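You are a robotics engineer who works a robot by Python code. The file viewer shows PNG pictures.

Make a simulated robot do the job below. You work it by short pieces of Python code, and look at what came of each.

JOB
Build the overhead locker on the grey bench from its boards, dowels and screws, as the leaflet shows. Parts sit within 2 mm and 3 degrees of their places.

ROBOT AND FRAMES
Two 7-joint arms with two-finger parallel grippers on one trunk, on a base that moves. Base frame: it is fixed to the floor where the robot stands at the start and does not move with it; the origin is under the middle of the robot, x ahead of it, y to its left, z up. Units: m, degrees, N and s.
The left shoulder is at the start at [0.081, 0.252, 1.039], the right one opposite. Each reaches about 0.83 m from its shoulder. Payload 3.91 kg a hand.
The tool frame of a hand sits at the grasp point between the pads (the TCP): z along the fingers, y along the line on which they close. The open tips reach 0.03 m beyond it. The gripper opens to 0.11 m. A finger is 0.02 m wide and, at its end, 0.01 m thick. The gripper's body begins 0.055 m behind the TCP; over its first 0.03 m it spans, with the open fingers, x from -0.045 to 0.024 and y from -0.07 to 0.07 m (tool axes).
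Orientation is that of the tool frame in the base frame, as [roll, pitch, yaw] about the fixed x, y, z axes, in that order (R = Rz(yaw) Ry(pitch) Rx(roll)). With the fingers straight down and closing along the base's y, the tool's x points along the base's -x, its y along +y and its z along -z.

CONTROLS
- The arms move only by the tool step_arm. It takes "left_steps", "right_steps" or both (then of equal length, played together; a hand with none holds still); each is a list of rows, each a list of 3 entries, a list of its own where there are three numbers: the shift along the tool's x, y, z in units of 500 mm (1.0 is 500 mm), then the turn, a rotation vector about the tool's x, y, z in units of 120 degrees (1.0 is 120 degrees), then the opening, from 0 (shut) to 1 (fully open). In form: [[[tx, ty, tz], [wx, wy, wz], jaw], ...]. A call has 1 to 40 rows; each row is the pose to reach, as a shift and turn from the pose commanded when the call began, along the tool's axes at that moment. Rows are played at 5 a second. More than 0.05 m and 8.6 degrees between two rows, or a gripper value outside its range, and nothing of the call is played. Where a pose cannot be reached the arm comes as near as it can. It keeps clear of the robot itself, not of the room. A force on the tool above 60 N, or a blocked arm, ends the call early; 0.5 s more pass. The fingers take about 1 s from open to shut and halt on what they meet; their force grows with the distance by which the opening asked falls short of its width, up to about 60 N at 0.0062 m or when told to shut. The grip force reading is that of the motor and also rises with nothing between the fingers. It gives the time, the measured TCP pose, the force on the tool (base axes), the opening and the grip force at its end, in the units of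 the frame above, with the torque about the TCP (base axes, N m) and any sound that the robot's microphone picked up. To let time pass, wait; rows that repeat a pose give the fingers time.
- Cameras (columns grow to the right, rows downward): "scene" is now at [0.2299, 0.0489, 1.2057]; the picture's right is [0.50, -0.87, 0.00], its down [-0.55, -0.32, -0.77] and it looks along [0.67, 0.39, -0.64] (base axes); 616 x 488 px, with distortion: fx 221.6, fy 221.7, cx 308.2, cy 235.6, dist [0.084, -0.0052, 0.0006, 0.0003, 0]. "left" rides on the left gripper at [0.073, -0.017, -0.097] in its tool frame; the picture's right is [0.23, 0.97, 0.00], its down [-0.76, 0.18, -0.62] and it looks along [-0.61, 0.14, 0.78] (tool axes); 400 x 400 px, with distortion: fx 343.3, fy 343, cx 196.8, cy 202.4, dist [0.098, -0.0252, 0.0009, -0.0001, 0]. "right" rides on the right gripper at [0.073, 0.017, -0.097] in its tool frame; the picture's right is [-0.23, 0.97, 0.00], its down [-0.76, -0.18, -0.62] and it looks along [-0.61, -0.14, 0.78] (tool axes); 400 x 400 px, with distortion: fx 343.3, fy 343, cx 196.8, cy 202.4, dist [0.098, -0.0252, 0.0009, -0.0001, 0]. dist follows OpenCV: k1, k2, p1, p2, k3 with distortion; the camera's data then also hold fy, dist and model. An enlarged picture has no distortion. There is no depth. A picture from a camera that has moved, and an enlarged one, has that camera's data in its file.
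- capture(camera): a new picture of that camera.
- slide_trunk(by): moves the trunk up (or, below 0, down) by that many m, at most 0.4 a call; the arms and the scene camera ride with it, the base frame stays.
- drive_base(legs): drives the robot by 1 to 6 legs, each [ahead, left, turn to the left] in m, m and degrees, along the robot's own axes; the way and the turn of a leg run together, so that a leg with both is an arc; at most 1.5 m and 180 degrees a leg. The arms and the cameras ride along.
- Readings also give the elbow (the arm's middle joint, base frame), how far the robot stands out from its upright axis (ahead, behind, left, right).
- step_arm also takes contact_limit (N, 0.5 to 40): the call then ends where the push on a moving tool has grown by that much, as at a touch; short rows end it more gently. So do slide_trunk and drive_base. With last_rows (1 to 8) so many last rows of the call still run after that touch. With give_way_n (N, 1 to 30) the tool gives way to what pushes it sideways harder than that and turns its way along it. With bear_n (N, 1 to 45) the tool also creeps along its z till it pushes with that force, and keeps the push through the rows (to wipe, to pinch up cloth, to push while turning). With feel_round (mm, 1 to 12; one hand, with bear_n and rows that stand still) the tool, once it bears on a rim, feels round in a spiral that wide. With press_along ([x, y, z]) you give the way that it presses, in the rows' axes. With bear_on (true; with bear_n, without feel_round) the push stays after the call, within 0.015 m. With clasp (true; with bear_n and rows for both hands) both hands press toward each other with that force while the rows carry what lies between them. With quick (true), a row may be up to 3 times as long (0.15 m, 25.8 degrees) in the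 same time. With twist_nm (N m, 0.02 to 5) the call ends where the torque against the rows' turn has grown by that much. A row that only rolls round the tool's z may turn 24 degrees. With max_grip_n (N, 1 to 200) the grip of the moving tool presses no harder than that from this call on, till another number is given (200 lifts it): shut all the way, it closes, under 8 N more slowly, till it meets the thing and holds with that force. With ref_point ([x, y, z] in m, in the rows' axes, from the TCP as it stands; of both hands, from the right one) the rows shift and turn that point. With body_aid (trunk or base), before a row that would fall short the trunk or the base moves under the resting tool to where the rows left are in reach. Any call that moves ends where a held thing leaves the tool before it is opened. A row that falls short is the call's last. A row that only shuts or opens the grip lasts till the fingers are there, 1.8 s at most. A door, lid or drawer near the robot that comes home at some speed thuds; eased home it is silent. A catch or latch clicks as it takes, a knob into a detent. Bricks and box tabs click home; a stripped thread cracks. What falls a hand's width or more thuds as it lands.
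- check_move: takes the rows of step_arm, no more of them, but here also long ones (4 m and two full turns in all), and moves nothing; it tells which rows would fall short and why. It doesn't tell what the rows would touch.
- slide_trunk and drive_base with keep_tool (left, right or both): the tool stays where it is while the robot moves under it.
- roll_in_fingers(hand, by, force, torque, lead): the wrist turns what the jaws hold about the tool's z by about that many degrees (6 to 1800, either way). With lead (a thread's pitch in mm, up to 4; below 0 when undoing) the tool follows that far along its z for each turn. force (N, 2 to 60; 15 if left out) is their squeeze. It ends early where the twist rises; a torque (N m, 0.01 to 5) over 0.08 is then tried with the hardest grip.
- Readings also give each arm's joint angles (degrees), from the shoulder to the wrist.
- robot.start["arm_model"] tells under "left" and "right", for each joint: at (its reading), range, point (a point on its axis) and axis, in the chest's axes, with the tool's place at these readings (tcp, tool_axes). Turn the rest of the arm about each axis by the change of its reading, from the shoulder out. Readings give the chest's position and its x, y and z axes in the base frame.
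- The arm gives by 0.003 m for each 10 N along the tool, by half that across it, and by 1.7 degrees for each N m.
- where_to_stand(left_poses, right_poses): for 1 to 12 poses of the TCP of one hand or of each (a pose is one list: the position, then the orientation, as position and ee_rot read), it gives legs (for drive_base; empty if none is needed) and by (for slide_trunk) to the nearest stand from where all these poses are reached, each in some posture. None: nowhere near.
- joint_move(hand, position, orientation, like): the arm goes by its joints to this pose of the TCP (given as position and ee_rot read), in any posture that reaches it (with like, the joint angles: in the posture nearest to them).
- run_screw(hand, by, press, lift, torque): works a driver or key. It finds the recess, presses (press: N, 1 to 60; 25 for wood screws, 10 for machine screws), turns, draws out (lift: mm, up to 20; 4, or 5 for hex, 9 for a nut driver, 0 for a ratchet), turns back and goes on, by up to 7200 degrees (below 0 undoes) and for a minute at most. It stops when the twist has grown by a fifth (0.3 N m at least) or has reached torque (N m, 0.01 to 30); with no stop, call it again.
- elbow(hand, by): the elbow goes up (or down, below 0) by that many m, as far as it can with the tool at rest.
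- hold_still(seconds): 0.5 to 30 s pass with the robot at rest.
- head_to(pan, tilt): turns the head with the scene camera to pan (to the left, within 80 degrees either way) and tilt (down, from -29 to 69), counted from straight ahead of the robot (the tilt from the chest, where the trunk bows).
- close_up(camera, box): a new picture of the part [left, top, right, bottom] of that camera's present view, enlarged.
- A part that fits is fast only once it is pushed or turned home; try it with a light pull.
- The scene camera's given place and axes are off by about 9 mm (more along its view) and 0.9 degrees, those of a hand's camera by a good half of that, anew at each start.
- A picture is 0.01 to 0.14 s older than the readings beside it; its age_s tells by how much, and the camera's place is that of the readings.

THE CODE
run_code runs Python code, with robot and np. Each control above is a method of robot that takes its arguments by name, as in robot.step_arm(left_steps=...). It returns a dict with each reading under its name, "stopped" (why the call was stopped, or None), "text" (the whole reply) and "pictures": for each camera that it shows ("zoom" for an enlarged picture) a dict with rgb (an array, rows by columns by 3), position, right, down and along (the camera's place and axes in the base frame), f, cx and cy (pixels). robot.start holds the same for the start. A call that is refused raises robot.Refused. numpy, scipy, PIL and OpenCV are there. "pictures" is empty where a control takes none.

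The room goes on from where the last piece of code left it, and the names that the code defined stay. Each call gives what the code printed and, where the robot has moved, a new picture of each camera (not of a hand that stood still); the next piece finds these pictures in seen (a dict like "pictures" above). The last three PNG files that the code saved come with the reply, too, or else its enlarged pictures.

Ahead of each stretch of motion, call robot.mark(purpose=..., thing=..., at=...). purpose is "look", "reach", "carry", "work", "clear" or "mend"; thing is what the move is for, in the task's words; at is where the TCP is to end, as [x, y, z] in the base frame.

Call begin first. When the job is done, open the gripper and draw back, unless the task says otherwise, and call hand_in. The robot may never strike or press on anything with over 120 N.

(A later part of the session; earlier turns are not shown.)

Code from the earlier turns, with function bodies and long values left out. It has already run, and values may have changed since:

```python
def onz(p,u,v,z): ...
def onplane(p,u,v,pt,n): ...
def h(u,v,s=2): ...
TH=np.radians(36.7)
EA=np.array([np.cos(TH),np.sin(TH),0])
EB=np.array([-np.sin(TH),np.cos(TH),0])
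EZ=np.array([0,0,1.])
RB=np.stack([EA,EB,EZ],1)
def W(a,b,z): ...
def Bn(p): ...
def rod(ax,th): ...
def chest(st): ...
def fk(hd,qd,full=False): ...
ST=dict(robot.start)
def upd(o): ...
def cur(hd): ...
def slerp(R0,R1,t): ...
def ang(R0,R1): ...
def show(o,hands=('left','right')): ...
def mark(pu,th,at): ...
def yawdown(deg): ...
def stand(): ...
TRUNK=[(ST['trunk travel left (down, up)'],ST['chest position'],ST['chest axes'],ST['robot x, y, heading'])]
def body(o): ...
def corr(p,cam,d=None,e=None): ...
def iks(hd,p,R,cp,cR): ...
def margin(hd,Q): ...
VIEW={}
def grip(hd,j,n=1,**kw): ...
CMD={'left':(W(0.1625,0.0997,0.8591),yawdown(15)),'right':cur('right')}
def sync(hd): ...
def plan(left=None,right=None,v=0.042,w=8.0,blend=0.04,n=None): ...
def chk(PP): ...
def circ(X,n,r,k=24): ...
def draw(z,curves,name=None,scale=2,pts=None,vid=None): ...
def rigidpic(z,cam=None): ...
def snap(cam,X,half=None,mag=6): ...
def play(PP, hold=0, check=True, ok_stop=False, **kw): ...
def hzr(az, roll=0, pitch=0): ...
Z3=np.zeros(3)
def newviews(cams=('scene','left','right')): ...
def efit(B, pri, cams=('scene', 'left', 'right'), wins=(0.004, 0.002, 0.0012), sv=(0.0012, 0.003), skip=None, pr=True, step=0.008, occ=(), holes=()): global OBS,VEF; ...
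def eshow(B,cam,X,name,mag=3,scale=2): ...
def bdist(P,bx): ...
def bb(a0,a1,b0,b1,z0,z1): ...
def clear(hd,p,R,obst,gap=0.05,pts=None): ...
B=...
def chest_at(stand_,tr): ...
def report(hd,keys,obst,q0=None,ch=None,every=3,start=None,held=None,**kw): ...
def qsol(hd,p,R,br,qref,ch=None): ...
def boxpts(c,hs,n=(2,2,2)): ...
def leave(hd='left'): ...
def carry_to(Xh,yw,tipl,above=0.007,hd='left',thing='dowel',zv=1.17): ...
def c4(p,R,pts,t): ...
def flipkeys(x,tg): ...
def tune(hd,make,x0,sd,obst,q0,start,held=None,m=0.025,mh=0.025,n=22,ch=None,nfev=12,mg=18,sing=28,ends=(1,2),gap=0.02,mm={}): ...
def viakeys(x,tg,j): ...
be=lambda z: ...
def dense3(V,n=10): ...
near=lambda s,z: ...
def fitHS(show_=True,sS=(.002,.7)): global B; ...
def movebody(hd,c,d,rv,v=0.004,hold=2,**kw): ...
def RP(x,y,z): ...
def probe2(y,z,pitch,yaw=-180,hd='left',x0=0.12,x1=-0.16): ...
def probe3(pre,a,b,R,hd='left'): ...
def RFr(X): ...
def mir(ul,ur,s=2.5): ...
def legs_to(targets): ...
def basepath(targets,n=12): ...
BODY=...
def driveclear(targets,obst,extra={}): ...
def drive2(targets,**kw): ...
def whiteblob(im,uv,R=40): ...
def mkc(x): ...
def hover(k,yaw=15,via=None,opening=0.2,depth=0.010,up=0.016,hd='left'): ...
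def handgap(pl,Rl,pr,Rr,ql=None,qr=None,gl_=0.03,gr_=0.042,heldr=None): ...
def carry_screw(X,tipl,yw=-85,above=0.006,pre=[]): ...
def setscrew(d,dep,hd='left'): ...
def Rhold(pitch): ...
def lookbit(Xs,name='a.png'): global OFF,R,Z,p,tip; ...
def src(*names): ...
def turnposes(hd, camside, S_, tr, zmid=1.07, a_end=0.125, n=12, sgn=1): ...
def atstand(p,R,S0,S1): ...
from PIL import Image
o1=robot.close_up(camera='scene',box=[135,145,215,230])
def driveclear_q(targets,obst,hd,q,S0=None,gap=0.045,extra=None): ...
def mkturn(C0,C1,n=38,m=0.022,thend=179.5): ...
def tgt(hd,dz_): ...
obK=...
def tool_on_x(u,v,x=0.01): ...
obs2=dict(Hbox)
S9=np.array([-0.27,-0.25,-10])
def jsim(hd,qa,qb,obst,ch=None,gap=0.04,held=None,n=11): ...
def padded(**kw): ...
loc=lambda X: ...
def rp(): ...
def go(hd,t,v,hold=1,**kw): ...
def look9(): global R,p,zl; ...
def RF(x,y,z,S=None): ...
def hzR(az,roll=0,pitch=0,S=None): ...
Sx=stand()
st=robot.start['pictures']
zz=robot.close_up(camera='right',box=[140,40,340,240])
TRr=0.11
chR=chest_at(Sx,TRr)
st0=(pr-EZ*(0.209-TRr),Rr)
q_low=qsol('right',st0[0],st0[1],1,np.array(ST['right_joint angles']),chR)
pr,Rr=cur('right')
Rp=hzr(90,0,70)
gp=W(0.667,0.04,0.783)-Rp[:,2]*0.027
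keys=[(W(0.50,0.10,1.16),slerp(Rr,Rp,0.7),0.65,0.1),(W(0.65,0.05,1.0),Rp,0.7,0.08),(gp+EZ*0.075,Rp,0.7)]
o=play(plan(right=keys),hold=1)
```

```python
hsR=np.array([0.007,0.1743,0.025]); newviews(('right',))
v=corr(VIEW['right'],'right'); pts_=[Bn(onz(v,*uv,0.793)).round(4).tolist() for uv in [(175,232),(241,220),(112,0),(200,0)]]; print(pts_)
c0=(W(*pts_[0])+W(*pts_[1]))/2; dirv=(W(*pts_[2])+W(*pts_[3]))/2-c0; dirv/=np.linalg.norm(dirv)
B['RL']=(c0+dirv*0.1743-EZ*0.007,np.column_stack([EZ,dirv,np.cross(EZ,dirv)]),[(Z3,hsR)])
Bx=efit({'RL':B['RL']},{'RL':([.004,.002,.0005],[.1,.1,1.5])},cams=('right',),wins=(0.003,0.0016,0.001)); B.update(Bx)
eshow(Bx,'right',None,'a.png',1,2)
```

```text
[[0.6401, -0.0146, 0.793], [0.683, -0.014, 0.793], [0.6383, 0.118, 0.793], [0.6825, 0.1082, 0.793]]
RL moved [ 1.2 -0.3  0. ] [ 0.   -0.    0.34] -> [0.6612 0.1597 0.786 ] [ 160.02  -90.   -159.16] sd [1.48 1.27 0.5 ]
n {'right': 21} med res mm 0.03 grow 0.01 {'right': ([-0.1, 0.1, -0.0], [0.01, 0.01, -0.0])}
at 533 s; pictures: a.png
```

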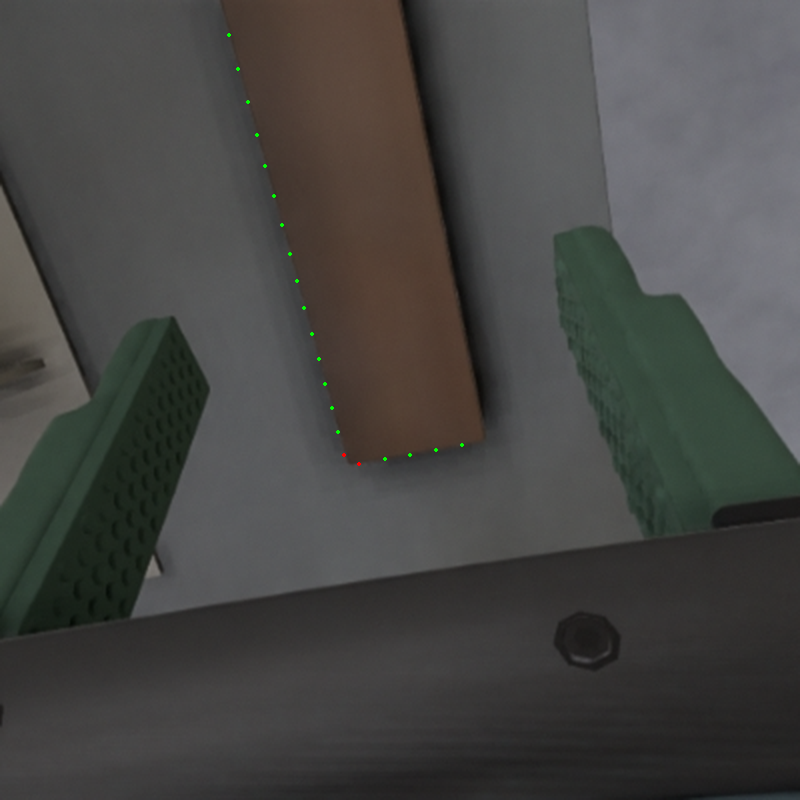

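```python
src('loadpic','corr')
zc=rigidpic(snap('right',W(0.662,-0.005,0.793),mag=4),'right'); zc['rgb']=np.clip(zc['rgb']*1.8,0,255).astype(np.uint8); draw(zc,[],'a.png',2)
z1=o1['pictures']['zoom']; print(z1['rgb'].shape,z1['f'],Bn(z1['position']))
cr_=z1['rgb'][130:230,370:488]; Image.fromarray(np.clip(cr_*2.0,0,255).astype(np.uint8)).resize((cr_.shape[1]*9,cr_.shape[0]*9),Image.BICUBIC).save('b.png')
```

```text
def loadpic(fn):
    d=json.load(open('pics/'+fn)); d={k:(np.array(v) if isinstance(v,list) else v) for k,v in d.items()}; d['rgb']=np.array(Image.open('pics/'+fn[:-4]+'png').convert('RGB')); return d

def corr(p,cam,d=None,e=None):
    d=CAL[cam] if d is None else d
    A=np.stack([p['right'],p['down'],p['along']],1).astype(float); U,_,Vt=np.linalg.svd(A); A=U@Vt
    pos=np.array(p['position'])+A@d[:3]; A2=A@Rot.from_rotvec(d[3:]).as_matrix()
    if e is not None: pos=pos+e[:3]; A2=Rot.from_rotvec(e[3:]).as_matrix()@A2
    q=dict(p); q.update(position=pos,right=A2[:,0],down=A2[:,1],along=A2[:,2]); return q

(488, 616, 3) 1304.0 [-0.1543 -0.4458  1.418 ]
at 533 s; pictures: a.png, b.png
```

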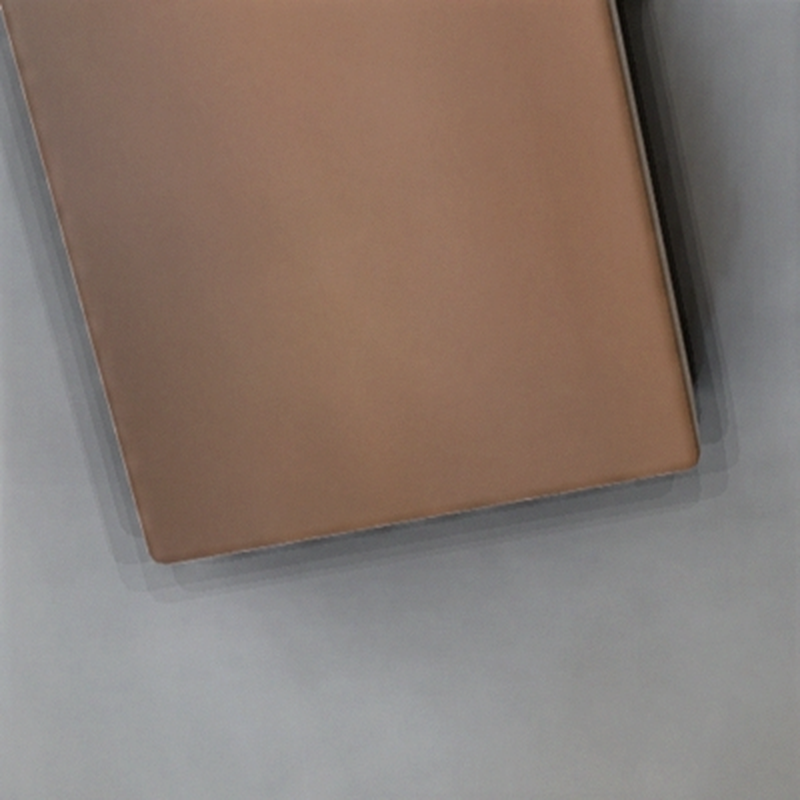

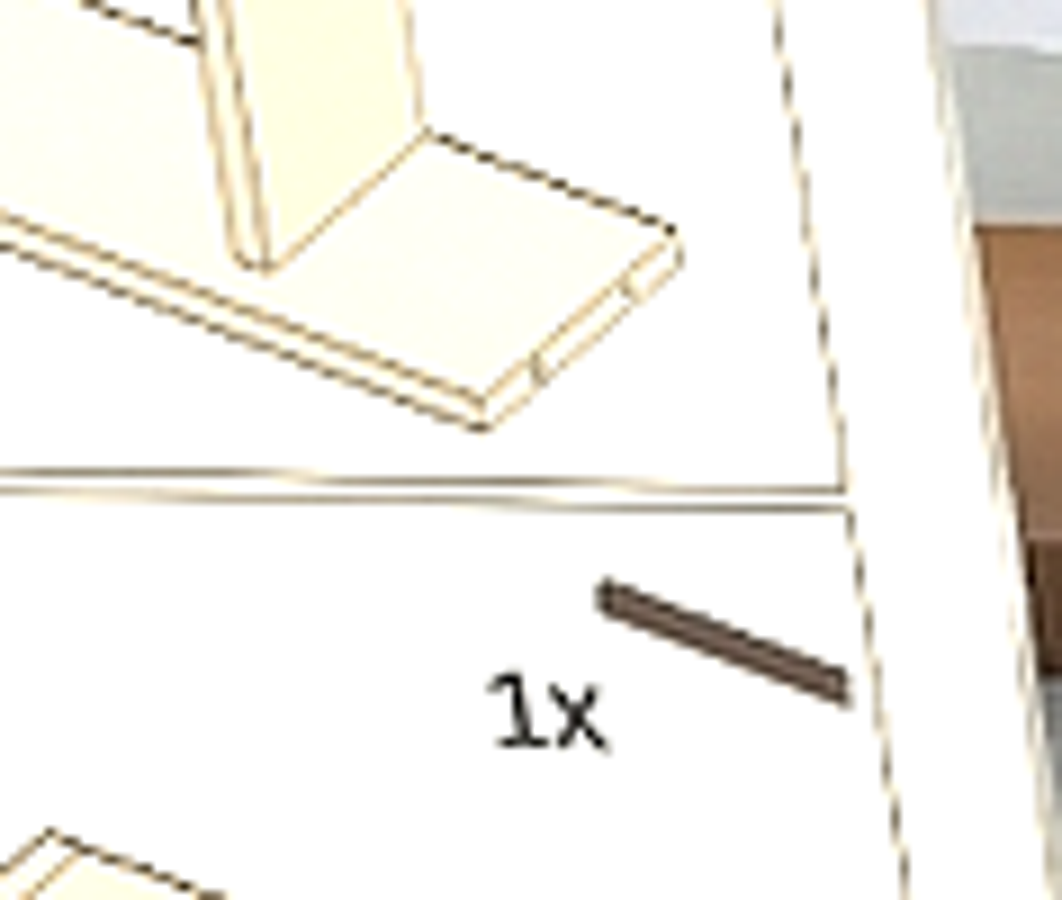

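```python
q=corr(zc,'right'); cs=[onz(q,*h(*uv,2),0.7925) for uv in [(153,566),(703,465),(2,10),(614,10)]]; print([Bn(c).round(4).tolist() for c in cs],np.linalg.norm(cs[0]-cs[1]))
cr_=z1['rgb'][148:218,546:606]; Image.fromarray(np.clip(cr_*2.2,0,255).astype(np.uint8)).resize((cr_.shape[1]*14,cr_.shape[0]*14),Image.BICUBIC).save('b.png')
```

```text
[[0.6392, -0.0153, 0.7925], [0.6841, -0.0145, 0.7925], [0.6384, 0.0315, 0.7925], [0.6837, 0.0225, 0.7925]] 0.04486595989703487
at 533 s; pictures: b.png
```

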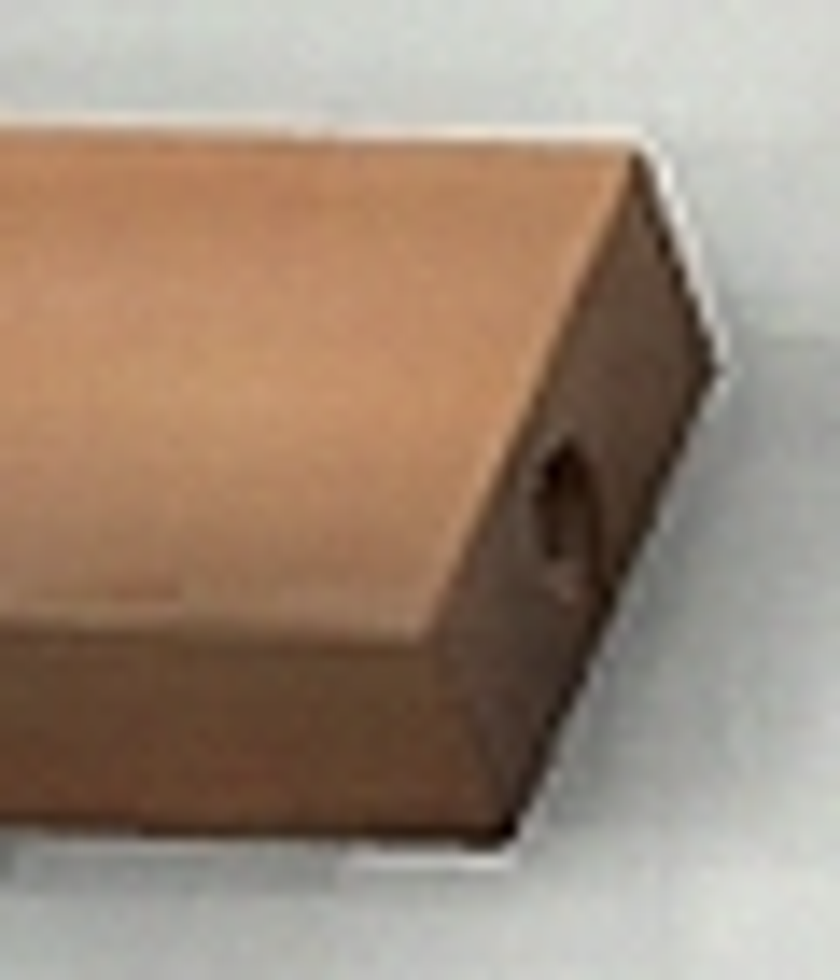

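```python
hsR=np.array([0.007,0.1743,0.0225]); dirv=(cs[2]-cs[0])/np.linalg.norm(cs[2]-cs[0]); dirv=dirv*0.5+0.5*B['RL'][1][:,1]; dirv[2]=0; dirv/=np.linalg.norm(dirv); print(dirv@RB)
e0=(cs[0]+cs[1])/2; e0[2]=0.786
B['RL']=(e0+dirv*0.1743,np.column_stack([EZ,dirv,np.cross(EZ,dirv)]),[(Z3,hsR)])
azr=np.degrees(np.arctan2(dirv@EB,dirv@EA)); Rp=hzr(azr,0,70); gp=e0+dirv*0.068+EZ*(0.7848-0.786)-Rp[:,2]*0.03
err=cur('right')[0]-CMD['right'][0]
keys=[(gp+EZ*0.03-err*0.5,Rp,0.6,0.01),(gp-err*0.3,Rp,0.6)]
report('right',keys,obK,every=0)
o=play(plan(right=keys,v=0.018),hold=1); print(((gp-cur('right')[0])@RB*1e3).round(1))
o=grip('right',0,max_grip_n=200); assert 0.04<o['right_finger_gap']<0.047
p,R=cur('right'); RLin=(R.T@(B['RL'][0]-p),R.T@B['RL'][1]); RLin[0][1]=0; print(RLin[0].round(4))
```

```text
[-0.0156  0.9999  0.    ]
rows 2 margin 43.0 maxstep 4.0 maxerr 0.0 {'leaf': (0.033, 1), 'key': (0.053, 1), 'foot': (0.048, 1)}
t 534.8 stopped: None
right B [0.6586 0.0427 0.8112] rpyB [-179.9  -19.7   90.7] F [-0.1  0.4  1.1] T [-0.03 -0.02  0.  ] gap 0.066 gf 0.1 q [86.2, 63.2, -70.3, 49.4, -78.2, 64.7, -57.0] elb [ 0.412 -0.187  1.067]
right joints allow a turn about the tool's z of: [230.0, -110.0]|stops so far: 1, the hardest at 118 N
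 err mm [-2.5  0.  -2.4] deg [-0.3   0.09 -0.16]
[2.2 0.1 1.8]
t 535.9 stopped: None
right B [0.6586 0.0427 0.8112] rpyB [-179.9  -19.7   90.7] F [-0.2  0.2  1.3] T [ 0.    0.   -0.01] gap 0.0441 gf 60.2 q [86.2, 63.2, -70.3, 49.5, -78.3, 64.6, -56.9] elb [ 0.412 -0.187  1.067]
right joints allow a turn about the tool's z of: [230.0, -110.0]|stops so far: 1, the hardest at 118 N
[0.1013 0.     0.0631]
at 536 s; pictures: scene, right
```

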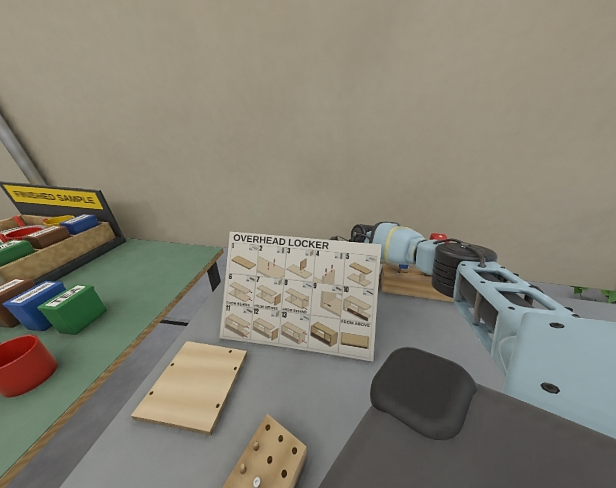

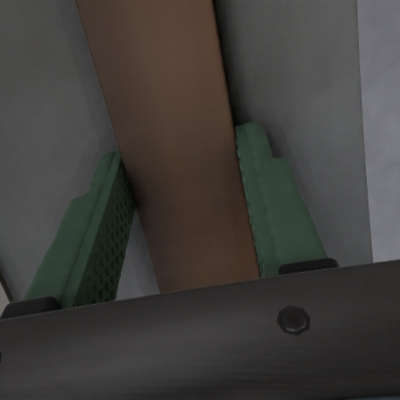

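```python
heldR=RLin[0]+boxpts(Z3,hsR,(2,9,2))@RLin[1].T
pr,Rr=CMD['right']; Rho=hzR(90,0,70); pho=RF(0.40,-0.13,1.10)
obK['lefthand']=(cur('left')[0],RB,np.array([0.06,0.06,0.08]))
keys=[(pr+EZ*0.10,Rr,0,0.04),(W(0.63,0.05,1.13),Rr,0,0.08),(W(0.42,0.09,1.165),slerp(Rr,Rho,0.45),0,0.1),(W(0.30,0.14,1.15),slerp(Rr,Rho,0.8),0,0.1),(pho,Rho,0)]
Q=report('right',keys,obK,held=heldR,every=3); print(Bn(pho),chk(plan(right=keys)))
```

```text
0 [87, 64, -70, 50, -78, 66, -57] elb [0.41, -0.19, 1.07] tcp [0.66, 0.04, 0.82] 
   3 [98, 69, -69, 59, -83, 77, -49] elb [0.42, -0.21, 1.11] tcp [0.66, 0.04, 0.93] 
   6 [112, 70, -66, 63, -87, 93, -42] elb [0.42, -0.21, 1.15] tcp [0.64, 0.05, 1.06] 
   9 [120, 71, -63, 78, -83, 104, -33] elb [0.42, -0.22, 1.17] tcp [0.56, 0.06, 1.14] 
   12 [120, 71, -60, 99, -73, 105, -24] elb [0.41, -0.22, 1.17] tcp [0.44, 0.09, 1.16] 
   15 [120, 63, -60, 112, -67, 101, -19] elb [0.42, -0.18, 1.17] tcp [0.32, 0.13, 1.15] 
   18 [117, 50, -64, 120, -70, 94, -12] elb [0.42, -0.1, 1.16] tcp [0.21, 0.18, 1.11] 
   20 [117, 45, -65, 121, -72, 92, -11] elb [0.41, -0.07, 1.16] tcp [0.19, 0.19, 1.1] 
rows 21 margin 10.0 maxstep 8.0 maxerr 0.0 {'leaf': (0.017, 20), 'key': (0.056, 0), 'held-leaf': (0.042, 10), 'held-lefthand': (0.01, 20)}
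[0.1855 0.1938 1.1   ] every row is in reach
at 536 s; pictures: scene
```

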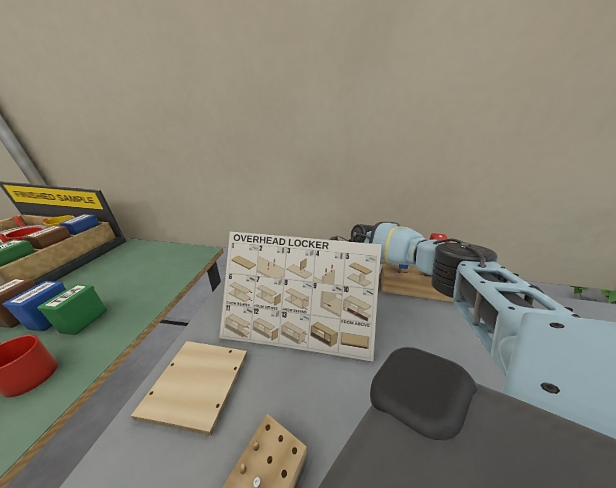

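```python
keys=[(pr+EZ*0.09,Rr,0,0.04),(W(0.59,0.04,1.05),Rr,0)]
Q=report('right',keys,obK,held=heldR,every=0)
mark('carry','rail, to the left hand',RF(0.40,-0.13,1.17))
o=play(plan(right=keys))
o=upd(robot.slide_trunk(by=0.10)); body(o); show(o); assert not o['stopped']; sync('left'); sync('right')
pr,Rr=CMD['right']; Rho=hzR(90,0,70); pho=RF(0.39,-0.14,1.17); obK['lefthand']=(cur('left')[0],RB,np.array([0.03,0.03,0.04]))
keys=[(W(0.40,0.09,1.185),slerp(Rr,Rho,0.45),0,0.1),(pho,Rho,0)]
Q=report('right',keys,obK,held=heldR,every=3); print(chk(plan(right=keys)))
```

```text
rows 9 margin 25.0 maxstep 7.0 maxerr 0.0 {'leaf': (0.034, 0), 'key': (0.056, 0)}
t 538.2 stopped: None
right B [0.589  0.0401 1.0492] rpyB [-179.9  -19.4   90.8] F [ 0.1  0.4 -1.6] T [-0.17 -0.01  0.01] gap 0.0441 gf 60.2 q [109.0, 77.8, -66.5, 81.4, -83.5, 89.8, -31.6] elb [ 0.408 -0.258  1.147]
right joints allow a turn about the tool's z of: [200.0, -140.0]|stops so far: 1, the hardest at 118 N
 err mm [-1.   0.1 -0.8] deg [-0.6   0.09 -0.06]
stand [-0.1513 -0.0581 54.8   ] trunk [-0.509, 0.005] chestB [-0.159  -0.0711  1.2598] pitch 8.2 out [0.568, 0.28, 0.591, 0.649] head [-44.9, 30.1]
t 539.9 stopped: None
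left B [-0.113   0.3634  1.0776] rpyB [90.1  0.2 55. ] F [ 0.6 -0.4  0.8] T [ 0.05  0.08 -0.02] gap 0.0438 gf 0.1 q [21.4, 53.0, -20.2, 106.8, -38.9, 64.6, 7.8] elb [-0.523  0.301  1.059]
right B [0.5911 0.0417 1.1453] rpyB [-179.6  -19.8   91.1] F [-0.8 -0.7 -0.5] T [-0.16 -0.    0.03] gap 0.0441 gf 59.9 q [81.4, 65.1, -49.8, 67.6, -94.2, 94.3, -36.3] elb [ 0.389 -0.236  1.229]
stops so far: 1, the hardest at 118 N
   0 [81, 65, -50, 69, -94, 94, -36] elb [0.39, -0.24, 1.23] tcp [0.58, 0.04, 1.15] 
   3 [79, 68, -48, 90, -87, 96, -29] elb [0.39, -0.25, 1.23] tcp [0.48, 0.07, 1.17] 
   6 [80, 63, -48, 106, -82, 98, -23] elb [0.39, -0.23, 1.22] tcp [0.37, 0.11, 1.18] 
   9 [82, 51, -52, 113, -82, 99, -19] elb [0.39, -0.15, 1.21] tcp [0.26, 0.15, 1.17] 
   12 [84, 41, -55, 114, -83, 99, -18] elb [0.37, -0.1, 1.21] tcp [0.19, 0.18, 1.17] 
rows 13 margin 16.0 maxstep 8.0 maxerr 0.0 {'held-leaf': (0.053, 2), 'held-lefthand': (0.03, 12)}
every row is in reach
at 540 s; pictures: scene, right, left
```

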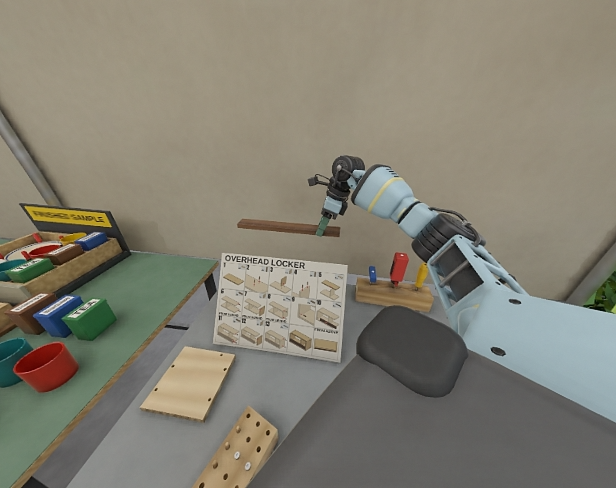

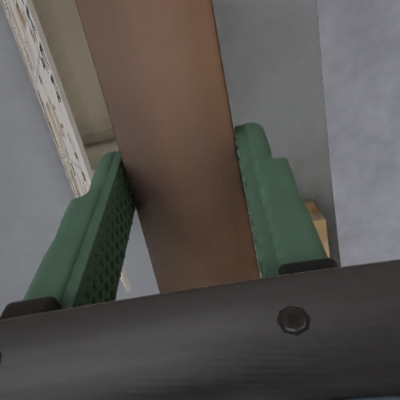

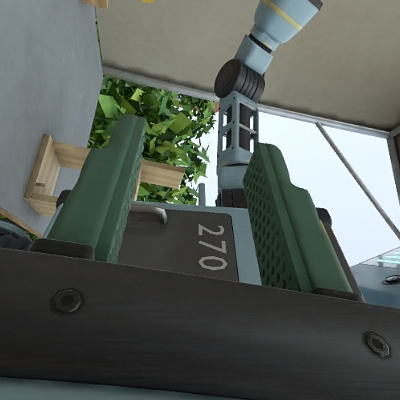

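```python
cR_,RR_=pho+Rho@RLin[0],Rho@RLin[1]; endL=cR_+RR_[:,1]*0.1743
Rl_=hzR(-90,-90,0); keysL=[(endL+RR_[:,1]*0.062,Rl_,0.4)]
report('left',keysL,{},every=0)
o=play(plan(left=keysL,right=keys),hold=1); o=upd(robot.head_to(pan=0,tilt=45))
p,R=cur('right'); B['RL']=(p+R@RLin[0],R@RLin[1],[(Z3,hsR)])
newviews(); Bx=efit({'RL':B['RL']},{'RL':(.002,1.0)},wins=(0.004,0.002,0.001)); B.update(Bx); cR_,RR_,_=B['RL']; endL=cR_+RR_[:,1]*0.1743
z=rigidpic(snap('left',endL,mag=2.4),'left'); z['rgb']=np.clip(z['rgb']*1.6,0,255).astype(np.uint8); ze=z
rect=np.array([endL+RR_@np.array([x*0.007,0,y*0.0225]) for x,y in((1,1),(1,-1),(-1,-1),(-1,1),(1,1))])
draw(z,[rect,circ(endL,RR_[:,1],0.004)],'a.png',2); eshow(Bx,'scene',cR_,'b.png',1.5,2)
```

```text
rows 2 margin 51.0 maxstep 5.0 maxerr 0.0 {}
t 543.3 stopped: None
left B [-0.1016  0.3832  1.1478] rpyB [90.1  0.  54.9] F [-0.3 -0.1  0.6] T [0.03 0.   0.01] gap 0.0438 gf 0.0 q [31.7, 54.4, -20.5, 107.7, -37.7, 63.9, 17.4] elb [-0.51   0.327  1.083]
right B [0.186  0.1801 1.1703] rpyB [179.6 -19.7 144.6] F [ 0.1  0.8 -1.1] T [-0.1  -0.12 -0.02] gap 0.0441 gf 59.9 q [83.7, 40.6, -54.5, 114.7, -83.6, 99.1, -16.8] elb [ 0.374 -0.095  1.202]
left joints allow a turn about the tool's z of: [210.0, -180.0]|right joints allow a turn about the tool's z of: [190.0, -150.0]|stops so far: 1, the hardest at 118 N
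 err mm [-0.6  0.3  1.1] deg [0.06 0.08 0.1 ]
 err mm [-1.9  0.2  0.3] deg [ 0.13 -0.46 -0.34]
RL moved [ 2.1 -0.4 -0.1] [-0.36  0.7  -0.22] -> [0.0935 0.2474 1.1454] [ 57.96 -89.57  -3.56] sd [0.98 0.97 0.82]
n {'scene': 118, 'left': 22, 'right': 13} med res mm 0.16 grow 0.12 {'scene': ([-0.6, -0.8, 0.3], [0.01, 0.08, -0.13]), 'left': ([-0.8, 0.0, -1.3], [0.07, 0.03, -0.05]), 'right': ([0.6, 0.9, 1.0], [0.05, 0.01, 0.08])}
at 545 s; pictures: scene, right, left, a.png, b.png
```

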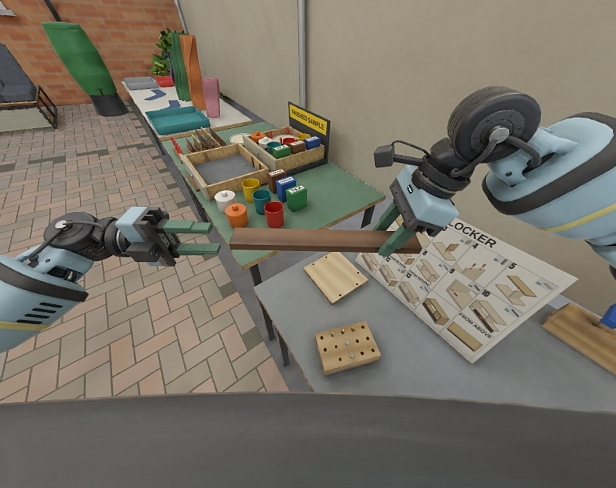

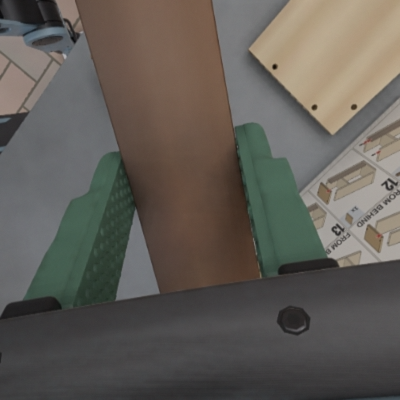

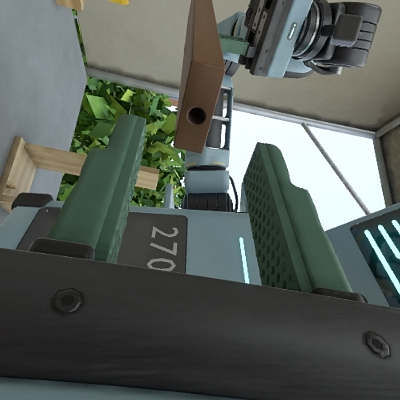

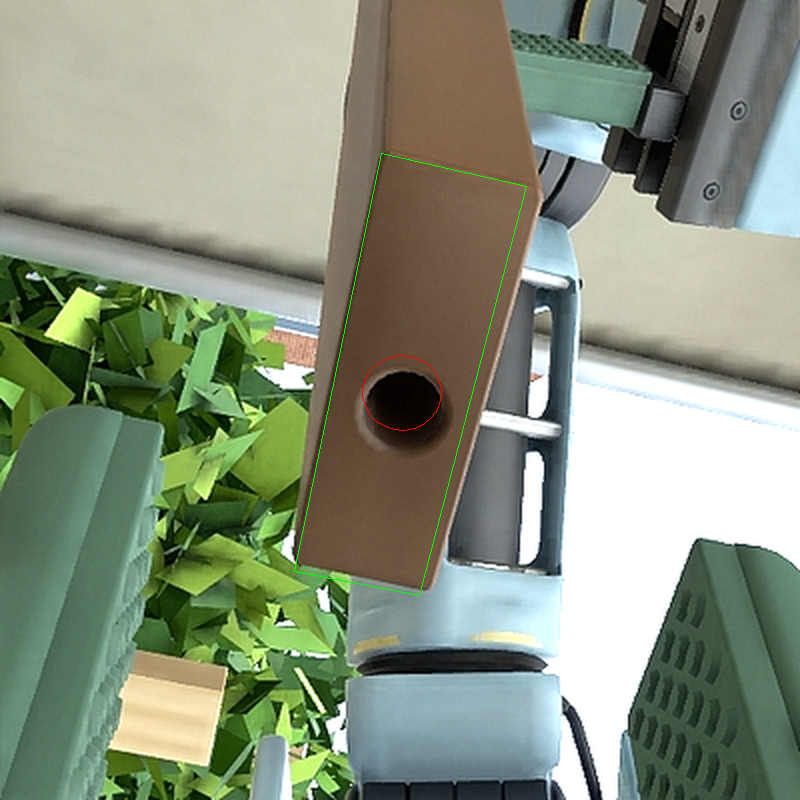

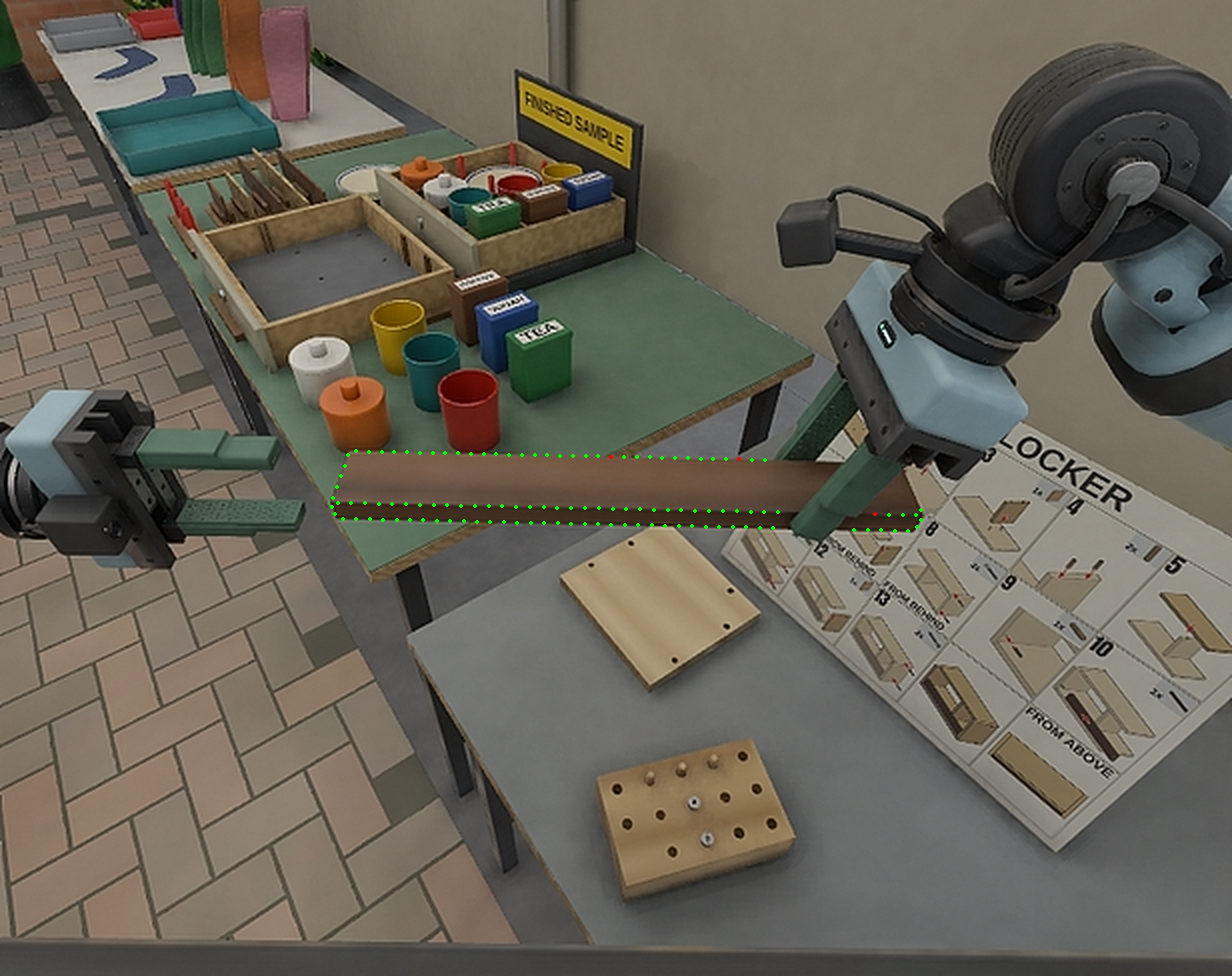

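```python
q=corr(ze,'left',None,VEF['left']); LL=lambda uv:(RR_.T@(onplane(q,*h(*uv,2),endL,RR_[:,1])-endL)*1e3).round(2)
for uv in [(388,148),(541,184),(433,592),(296,564),(404,409)]: print(uv,LL(uv))
print('rail z axis (bench)',(RR_[:,2]@RB).round(2),'robot fwd',(RB.T@(RF(1,0,0)-RF(0,0,0))).round(2))
gl=endL-RR_[:,1]*0.022; zt_=-RR_[:,1]; xt_=-RR_[:,2]; Rgl=np.column_stack([xt_,np.cross(zt_,xt_),zt_]); print(ang(Rgl,cur('left')[1]))
Q0=report('left',[(gl,Rgl,0.3)],{},every=0)
RLl=(Rgl.T@(cR_-gl),Rgl.T@RR_); heldL=RLl[0]+boxpts(Z3,hsR,(2,9,2))@RLl[1].T
Rup=yawdown(stand()[2]+10); pup=RF(0.37,0.10,1.21)
obH=dict(obK); obH.pop('lefthand'); obH['block']=obs2['block']; obH['bench']=obs2['bench']; obH['torso']=(RF(0.0,0,1.05),RB@rod(EZ,np.radians(stand()[2])),np.array([0.165,0.17,0.35]))
for mid in [(0.38,0.15,1.19,-90,-120,45),(0.38,0.15,1.19,-60,-100,50),(0.38,0.15,1.19,-90,-180,45),(0.38,0.15,1.19,-90,0,45)]:
    keys=[(RF(*mid[:3]),hzR(*mid[3:]),0,0.15),(pup,Rup,0)]
    print(mid); Q=report('left',keys,{k:obH[k] for k in('bench','block','leaf')},q0=Q0[-1],start=(gl,Rgl,0),held=heldL,every=6)
```

```text
(388, 148) [ -7.96   0.   -22.33]
(541, 184) [  6.84   0.   -22.28]
(433, 592) [ 6.89  0.   22.69]
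(296, 564) [-8.53  0.   22.53]
(404, 409) [-0.9  -0.    2.47]
rail z axis (bench) [-0.58 -0.81  0.  ] robot fwd [0.58 0.82 0.  ]
0.6074095551447137
rows 4 margin 49.0 maxstep 4.0 maxerr 0.0 {}
(0.38, 0.15, 1.19, -90, -120, 45)
   0 [39, 47, -31, 112, -48, 54, 26] elb [-0.46, 0.34, 1.07] tcp [-0.03, 0.34, 1.15] 
   6 [70, 58, -49, 121, -70, 63, 87] elb [-0.47, 0.39, 1.18] tcp [-0.05, 0.34, 1.18] 
   12 [86, 54, -58, 128, -87, 74, 151] elb [-0.44, 0.41, 1.23] tcp [-0.04, 0.33, 1.2] 
   18 [57, 23, -21, 124, -118, 113, 172] elb [-0.31, 0.36, 1.07] tcp [-0.03, 0.32, 1.2] err 90
   24 [37, -2, -5, 127, -155, 115, 172] elb [-0.24, 0.23, 0.98] tcp [-0.02, 0.31, 1.21] err 219
   28 [30, -9, 5, 130, -157, 115, 172] elb [-0.23, 0.18, 0.96] tcp [-0.02, 0.3, 1.21] err 283
rows 29 margin 0.0 maxstep 35.0 maxerr 283.4 {}
(0.38, 0.15, 1.19, -60, -100, 50)
   0 [39, 48, -31, 112, -48, 53, 26] elb [-0.47, 0.34, 1.07] tcp [-0.03, 0.34, 1.15] 
   6 [69, 61, -50, 130, -87, 55, 97] elb [-0.49, 0.39, 1.19] tcp [-0.05, 0.34, 1.18] 
   12 [87, 49, -57, 133, -102, 86, 159] elb [-0.41, 0.42, 1.22] tcp [-0.05, 0.33, 1.19] 
   18 [60, 25, -28, 126, -124, 115, 171] elb [-0.31, 0.38, 1.09] tcp [-0.04, 0.32, 1.2] err 99
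   24 [37, -1, -8, 127, -159, 115, 172] elb [-0.24, 0.24, 0.98] tcp [-0.02, 0.31, 1.21] err 221
   28 [29, -12, 4, 131, -161, 115, 172] elb [-0.22, 0.17, 0.96] tcp [-0.02, 0.3, 1.21] err 277
rows 29 margin 0.0 maxstep 24.0 maxerr 277.4 {}
(0.38, 0.15, 1.19, -90, -180, 45)
   0 [39, 47, -31, 112, -48, 54, 26] elb [-0.46, 0.34, 1.07] tcp [-0.03, 0.34, 1.15] 
   6 [60, 62, -48, 123, -63, 44, 89] elb [-0.5, 0.38, 1.16] tcp [-0.04, 0.34, 1.17] 
   12 [82, 59, -59, 124, -75, 62, 152] elb [-0.47, 0.4, 1.22] tcp [-0.05, 0.33, 1.19] 
   18 [160, 32, -146, 120, -29, 36, 169] elb [-0.4, 0.32, 1.5] tcp [-0.04, 0.32, 1.2] err 20
   24 [156, 17, -147, 105, -5, 49, 171] elb [-0.31, 0.3, 1.52] tcp [-0.02, 0.31, 1.21] err 166
   27 [155, 16, -147, 109, 4, 41, 172] elb [-0.3, 0.3, 1.51] tcp [-0.02, 0.3, 1.21] err 215
rows 28 margin 0.0 maxstep 37.0 maxerr 215.4 {}
(0.38, 0.15, 1.19, -90, 0, 45)
   0 [39, 46, -31, 111, -48, 55, 23] elb [-0.46, 0.34, 1.06] tcp [-0.03, 0.34, 1.15] 
   6 [53, 45, -32, 109, -59, 75, 1] elb [-0.43, 0.37, 1.1] tcp [-0.04, 0.34, 1.17] 
   12 [66, 42, -36, 111, -71, 91, -25] elb [-0.39, 0.4, 1.14] tcp [-0.05, 0.33, 1.19] 
   18 [80, 32, -44, 109, -78, 109, -54] elb [-0.32, 0.41, 1.19] tcp [-0.04, 0.32, 1.2] 
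   24 [97, 26, -63, 109, -81, 115, -84] elb [-0.28, 0.41, 1.26] tcp [-0.02, 0.3, 1.21] 
   25 [98, 26, -64, 109, -82, 115, -85] elb [-0.27, 0.41, 1.27] tcp [-0.02, 0.3, 1.21] 
rows 26 margin 0.0 maxstep 6.0 maxerr 0.0 {'held-block': (0.053, 18)}
at 545 s; pictures: none, as the robot has not moved
```

```python
hsR=np.array([0.0075,0.1743,0.0225]); B['RL']=(cR_+RR_[:,0]*(-0.0007),RR_,[(Z3,hsR)])
Bx=efit({'RL':B['RL']},{'RL':(.001,0.5)},wins=(0.002,0.0012,0.001)); B.update(Bx); cR_,RR_,_=B['RL']; endL=cR_+RR_[:,1]*0.1743
gl=endL-RR_[:,1]*0.048+RR_[:,2]*0.005+VEF['left'][:3]*0-VEF['left'][:3]; zt_=-RR_[:,1]; xt_=-RR_[:,2]; Rgl=np.column_stack([xt_,np.cross(zt_,xt_),zt_])
mark('reach','rail, its free end',gl)
o=play(plan(left=[(gl-zt_*0.085,Rgl,0.35,0.01),(gl,Rgl,0.3)],v=0.03),hold=1)
o=grip('left',0,max_grip_n=200); show(o); assert 0.012<o['left_finger_gap']<0.017
```

```text
RL moved [ 0.2 -0.3  0.7] [ 0.15 -0.23  0.01] -> [0.0937 0.2471 1.1454] [ 95.23 -89.74 -40.82] sd [0.72 0.69 0.65]
n {'scene': 118, 'left': 24, 'right': 13} med res mm 0.098 grow -0.13 {'scene': ([-0.2, -0.6, 0.0], [-0.04, 0.03, -0.08]), 'left': ([-0.5, 0.4, -1.3], [0.07, 0.09, -0.06]), 'right': ([0.4, 0.6, 0.2], [0.05, 0.01, 0.08])}
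t 547.0 stopped: None
left B [-0.0122  0.3136  1.1494] rpyB [90.4 -0.3 54.4] F [0.2 1.  0.5] T [0.01 0.   0.01] gap 0.0328 gf 0.0 q [40.3, 45.0, -33.8, 114.3, -50.8, 50.2, 26.8] elb [-0.45   0.343  1.057]
left joints allow a turn about the tool's z of: [210.0, -230.0]|stops so far: 1, the hardest at 118 N
 err mm [-0.8 -2.6  2.1] deg [ 0.3  -0.05 -0.01]
t 547.6 stopped: None
left B [-0.0121  0.3137  1.1493] rpyB [90.4 -0.3 54.4] F [-1.   0.1  0.2] T [ 0.01 -0.02  0.01] gap 0.0158 gf 59.6 q [40.3, 44.9, -33.8, 114.2, -50.8, 50.3, 26.7] elb [-0.453  0.342  1.061]
left joints allow a turn about the tool's z of: [210.0, -230.0]|stops so far: 1, the hardest at 118 N
t 547.6 stopped: None
left B [-0.0121  0.3137  1.1493] rpyB [90.4 -0.3 54.4] F [-1.   0.1  0.2] T [ 0.01 -0.02  0.01] gap 0.0158 gf 59.6 q [40.3, 44.9, -33.8, 114.2, -50.8, 50.3, 26.7] elb [-0.453  0.342  1.061]
right B [0.1856 0.1799 1.1703] rpyB [179.8 -20.  144.6] F [ 0.2  0.3 -1.2] T [-0.04 -0.01 -0.03] gap 0.0441 gf 60.2 q [83.7, 40.7, -54.4, 114.7, -83.5, 99.0, -16.8] elb [ 0.37  -0.094  1.204]
left joints allow a turn about the tool's z of: [210.0, -230.0]|stops so far: 1, the hardest at 118 N
at 548 s; pictures: scene, left, 1712_zoom.png
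```

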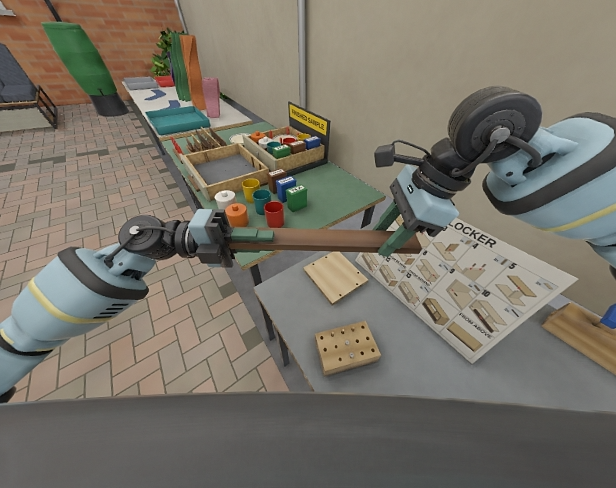

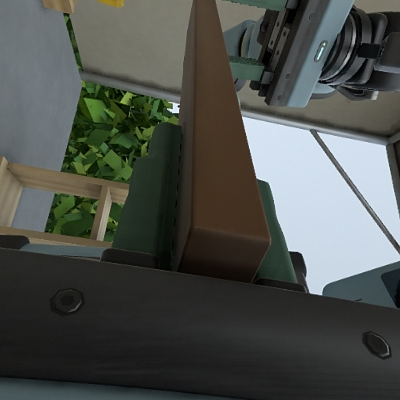

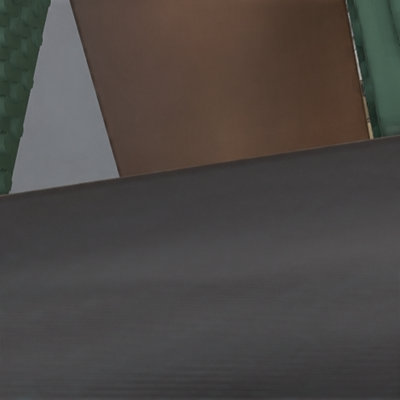

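```python
newviews(); Bx=efit({'RL':B['RL']},{'RL':(.002,0.7)},cams=('scene','left'),wins=(0.003,0.0014,0.001)); B.update(Bx); cR_,RR_,_=B['RL']
p,R=cur('left'); RLl=(R.T@(cR_-p-VEF['left'][:3]),R.T@RR_); print('rail in left',RLl[0].round(4),RLl[1].round(3),'end at tool z',(RLl[0]+RLl[1][:,1]*0.1743).round(4))
heldL=RLl[0]+boxpts(Z3,hsR,(2,9,2))@RLl[1].T
pr,Rr=cur('right'); keysR=[(pr-Rr[:,2]*0.04,Rr,0.6,0.02),(RF(0.40,-0.31,1.27),Rr,0.6)]
QR=report('right',keysR,obK,start=(pr,Rr,0.6),every=0); driveclear_q([S9],obs2,'right',QR[-1])
Rup=yawdown(stand()[2]+10); pup=RF(0.37,0.09,1.19); r=iks('left',pup,Rup,*chest(ST)); Q=r[0][0,1]; m=margin('left',Q); C=[q for q,mm in zip(Q,m) if mm>14]; print([q.round().astype(int).tolist() for q in C])
qn=np.array(ST['left_joint angles']); obH['righthand']=(RF(0.40,-0.36,1.36),RB@rod(EZ,np.radians(stand()[2])),np.array([0.08,0.12,0.13]))
for q in C[::4]: print(q.round()); jsim('left',qn,q,obH,held=heldL,gap=0.015)
```

```text
RL moved [-0.5  1.3  1.3] [0.22 0.19 0.1 ] -> [0.0931 0.2484 1.1467] [ 99.3  -89.45 -44.79] sd [1.06 1.25 0.92]
n {'scene': 103, 'left': 28} med res mm 0.093 grow -0.06 {'scene': ([-0.3, -0.3, 0.4], [0.01, 0.01, 0.03]), 'left': ([0.5, -0.2, -0.8], [0.04, 0.04, -0.01])}
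rail in left [ 0.008  -0.0009  0.1231] [[ 0.004 -0.002 -1.   ]
 [ 1.     0.002  0.004]
 [ 0.002 -1.     0.002]] end at tool z [ 0.0077 -0.0005 -0.0512]
rows 8 margin 1.0 maxstep 5.0 maxerr 0.0 {}
{'p0': (0.041, [-0.18, -0.17, 22.4]), 'p2': (0.04, [-0.17, -0.14, 33.2])}
[[112, 29, -85, 109, -74, 97, -88], [117, 29, -90, 109, -72, 93, -89], [121, 29, -95, 109, -69, 89, -91], [126, 28, -100, 109, -66, 85, -92], [130, 27, -106, 109, -63, 81, -94], [134, 26, -111, 109, -60, 78, -96], [138, 25, -115, 109, -57, 74, -98], [142, 23, -120, 109, -54, 71, -101], [146, 21, -124, 109, -50, 67, -104], [149, 18, -129, 109, -46, 64, -107], [152, 16, -133, 109, -42, 61, -110]]
[112.  29. -85. 109. -74.  97. -88.]
Traceback (most recent call last):
  File "code276", line 8, in <module>
    for q in C[::4]: print(q.round()); jsim('left',qn,q,obH,held=heldL,gap=0.015)
                                       ~~~~^^^^^^^^^^^^^^^^^^^^^^^^^^^^^^^^^^^^^^
  File "code240", line 4, in jsim
    q=np.array(qa)*(1-t)+np.array(qb)*t; p_,R_,pts,_=fk(hd,q,True); p_=cp+cR@p_; R_=cR@R_; tc.append(Bn(p_).round(2).tolist()+[round(float(np.degrees(np.arcsin(-R_[2,2]))))])
                                                                                                                               ~~~~~^^^^^^^^^^^^^^^^^^^^^^^^^^^^^^^^^^^^^^^^
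ValueError: cannot convert float NaN to integer
at 548 s; pictures: 1723_zoom.png, 1724_zoom.png, 1725_zoom.png
```

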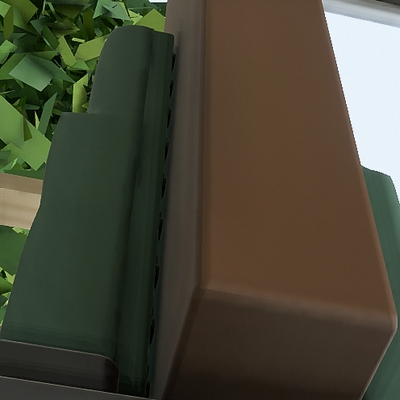

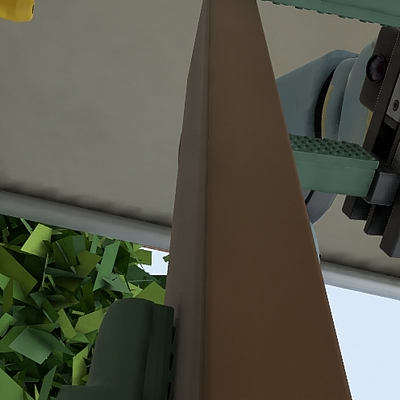

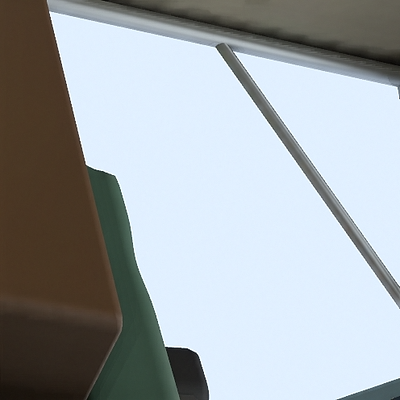

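```python
def jsim(hd,qa,qb,obst,ch=None,gap=0.04,held=None,n=11):
    cp,cR=ch or chest(ST); best={}; tc=[]
    for t in np.linspace(0,1,n):
        q=np.array(qa)*(1-t)+np.array(qb)*t; p_,R_,pts,_=fk(hd,q,True); p_=cp+cR@p_; R_=cR@R_; tc.append(Bn(p_).round(2).tolist()+[round(float(np.degrees(np.arcsin(np.clip(-R_[2,2],-1,1)))))])
        c=clear(hd,p_,R_,obst,gap,cp+pts@cR.T)
        if held is not None: c.update({'held-'+k:bdist(p_+held@R_.T,bx).min() for k,bx in obst.items()})
        for k,v in c.items(): best[k]=min(best.get(k,9),round(float(v),3))
    print(tc,{k:v for k,v in best.items() if v<0.12})
for q in C[2:9:3]: print(q.round()); jsim('left',qn,q,obH,held=heldL,gap=0.015)
keysR=[(pr-Rr[:,2]*0.04,Rr,0.6,0.02),(RF(0.40,-0.29,1.29),hzR(90,0,50),0.5)]
QR=report('right',keysR,obK,start=(pr,Rr,0.6),every=9); driveclear_q([S9],obs2,'right',QR[-1])
driveclear_q([S9],obs2,'left',C[5],gap=0.015,extra=heldL)
```

```text
[121.  29. -95. 109. -69.  89. -91.]
[[-0.01, 0.31, 1.15, 0], [0.0, 0.29, 1.16, 5], [0.01, 0.27, 1.16, 11], [0.02, 0.25, 1.17, 19], [0.02, 0.24, 1.17, 27], [0.02, 0.23, 1.17, 36], [0.02, 0.23, 1.17, 46], [0.01, 0.24, 1.16, 56], [0.01, 0.25, 1.17, 67], [-0.0, 0.27, 1.18, 79], [-0.01, 0.3, 1.19, 90]] {'torso': 0.011, 'held-block': 0.044, 'held-bench': 0.102, 'held-torso': 0.054, 'held-righthand': 0.085}
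[ 134.   26. -111.  109.  -60.   78.  -96.]
[[-0.01, 0.31, 1.15, 0], [0.01, 0.29, 1.16, 5], [0.02, 0.26, 1.17, 10], [0.03, 0.24, 1.18, 17], [0.03, 0.22, 1.18, 26], [0.03, 0.21, 1.17, 35], [0.03, 0.21, 1.17, 45], [0.02, 0.22, 1.17, 56], [0.01, 0.24, 1.17, 67], [0.0, 0.26, 1.17, 79], [-0.01, 0.3, 1.19, 90]] {'torso': 0.011, 'held-block': 0.041, 'held-bench': 0.101, 'held-torso': 0.041, 'held-righthand': 0.077}
[ 146.   21. -124.  109.  -50.   67. -104.]
[[-0.01, 0.31, 1.15, 0], [0.01, 0.28, 1.17, 4], [0.03, 0.25, 1.18, 9], [0.04, 0.22, 1.18, 16], [0.04, 0.2, 1.18, 24], [0.04, 0.18, 1.18, 34], [0.04, 0.18, 1.17, 44], [0.03, 0.2, 1.16, 56], [0.02, 0.22, 1.16, 67], [0.01, 0.26, 1.17, 79], [-0.01, 0.3, 1.19, 90]] {'torso': 0.011, 'held-block': 0.036, 'held-bench': 0.096, 'held-torso': 0.025, 'held-righthand': 0.067}
   0 [84, 41, -54, 114, -83, 99, -17] elb [0.37, -0.1, 1.21] tcp [0.19, 0.18, 1.18] 
   7 [83, 58, -36, 99, -60, 103, -38] elb [0.39, -0.2, 1.23] tcp [0.32, 0.1, 1.29] 
rows 8 margin 12.0 maxstep 5.0 maxerr 0.0 {}
{'p0': (0.031, [-0.18, -0.17, 22.4]), 'p2': (0.024, [-0.17, -0.14, 33.2])}
{'block': (0.053, [-0.17, -0.15, 27.8])}
at 548 s; pictures: none, as the robot has not moved
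```

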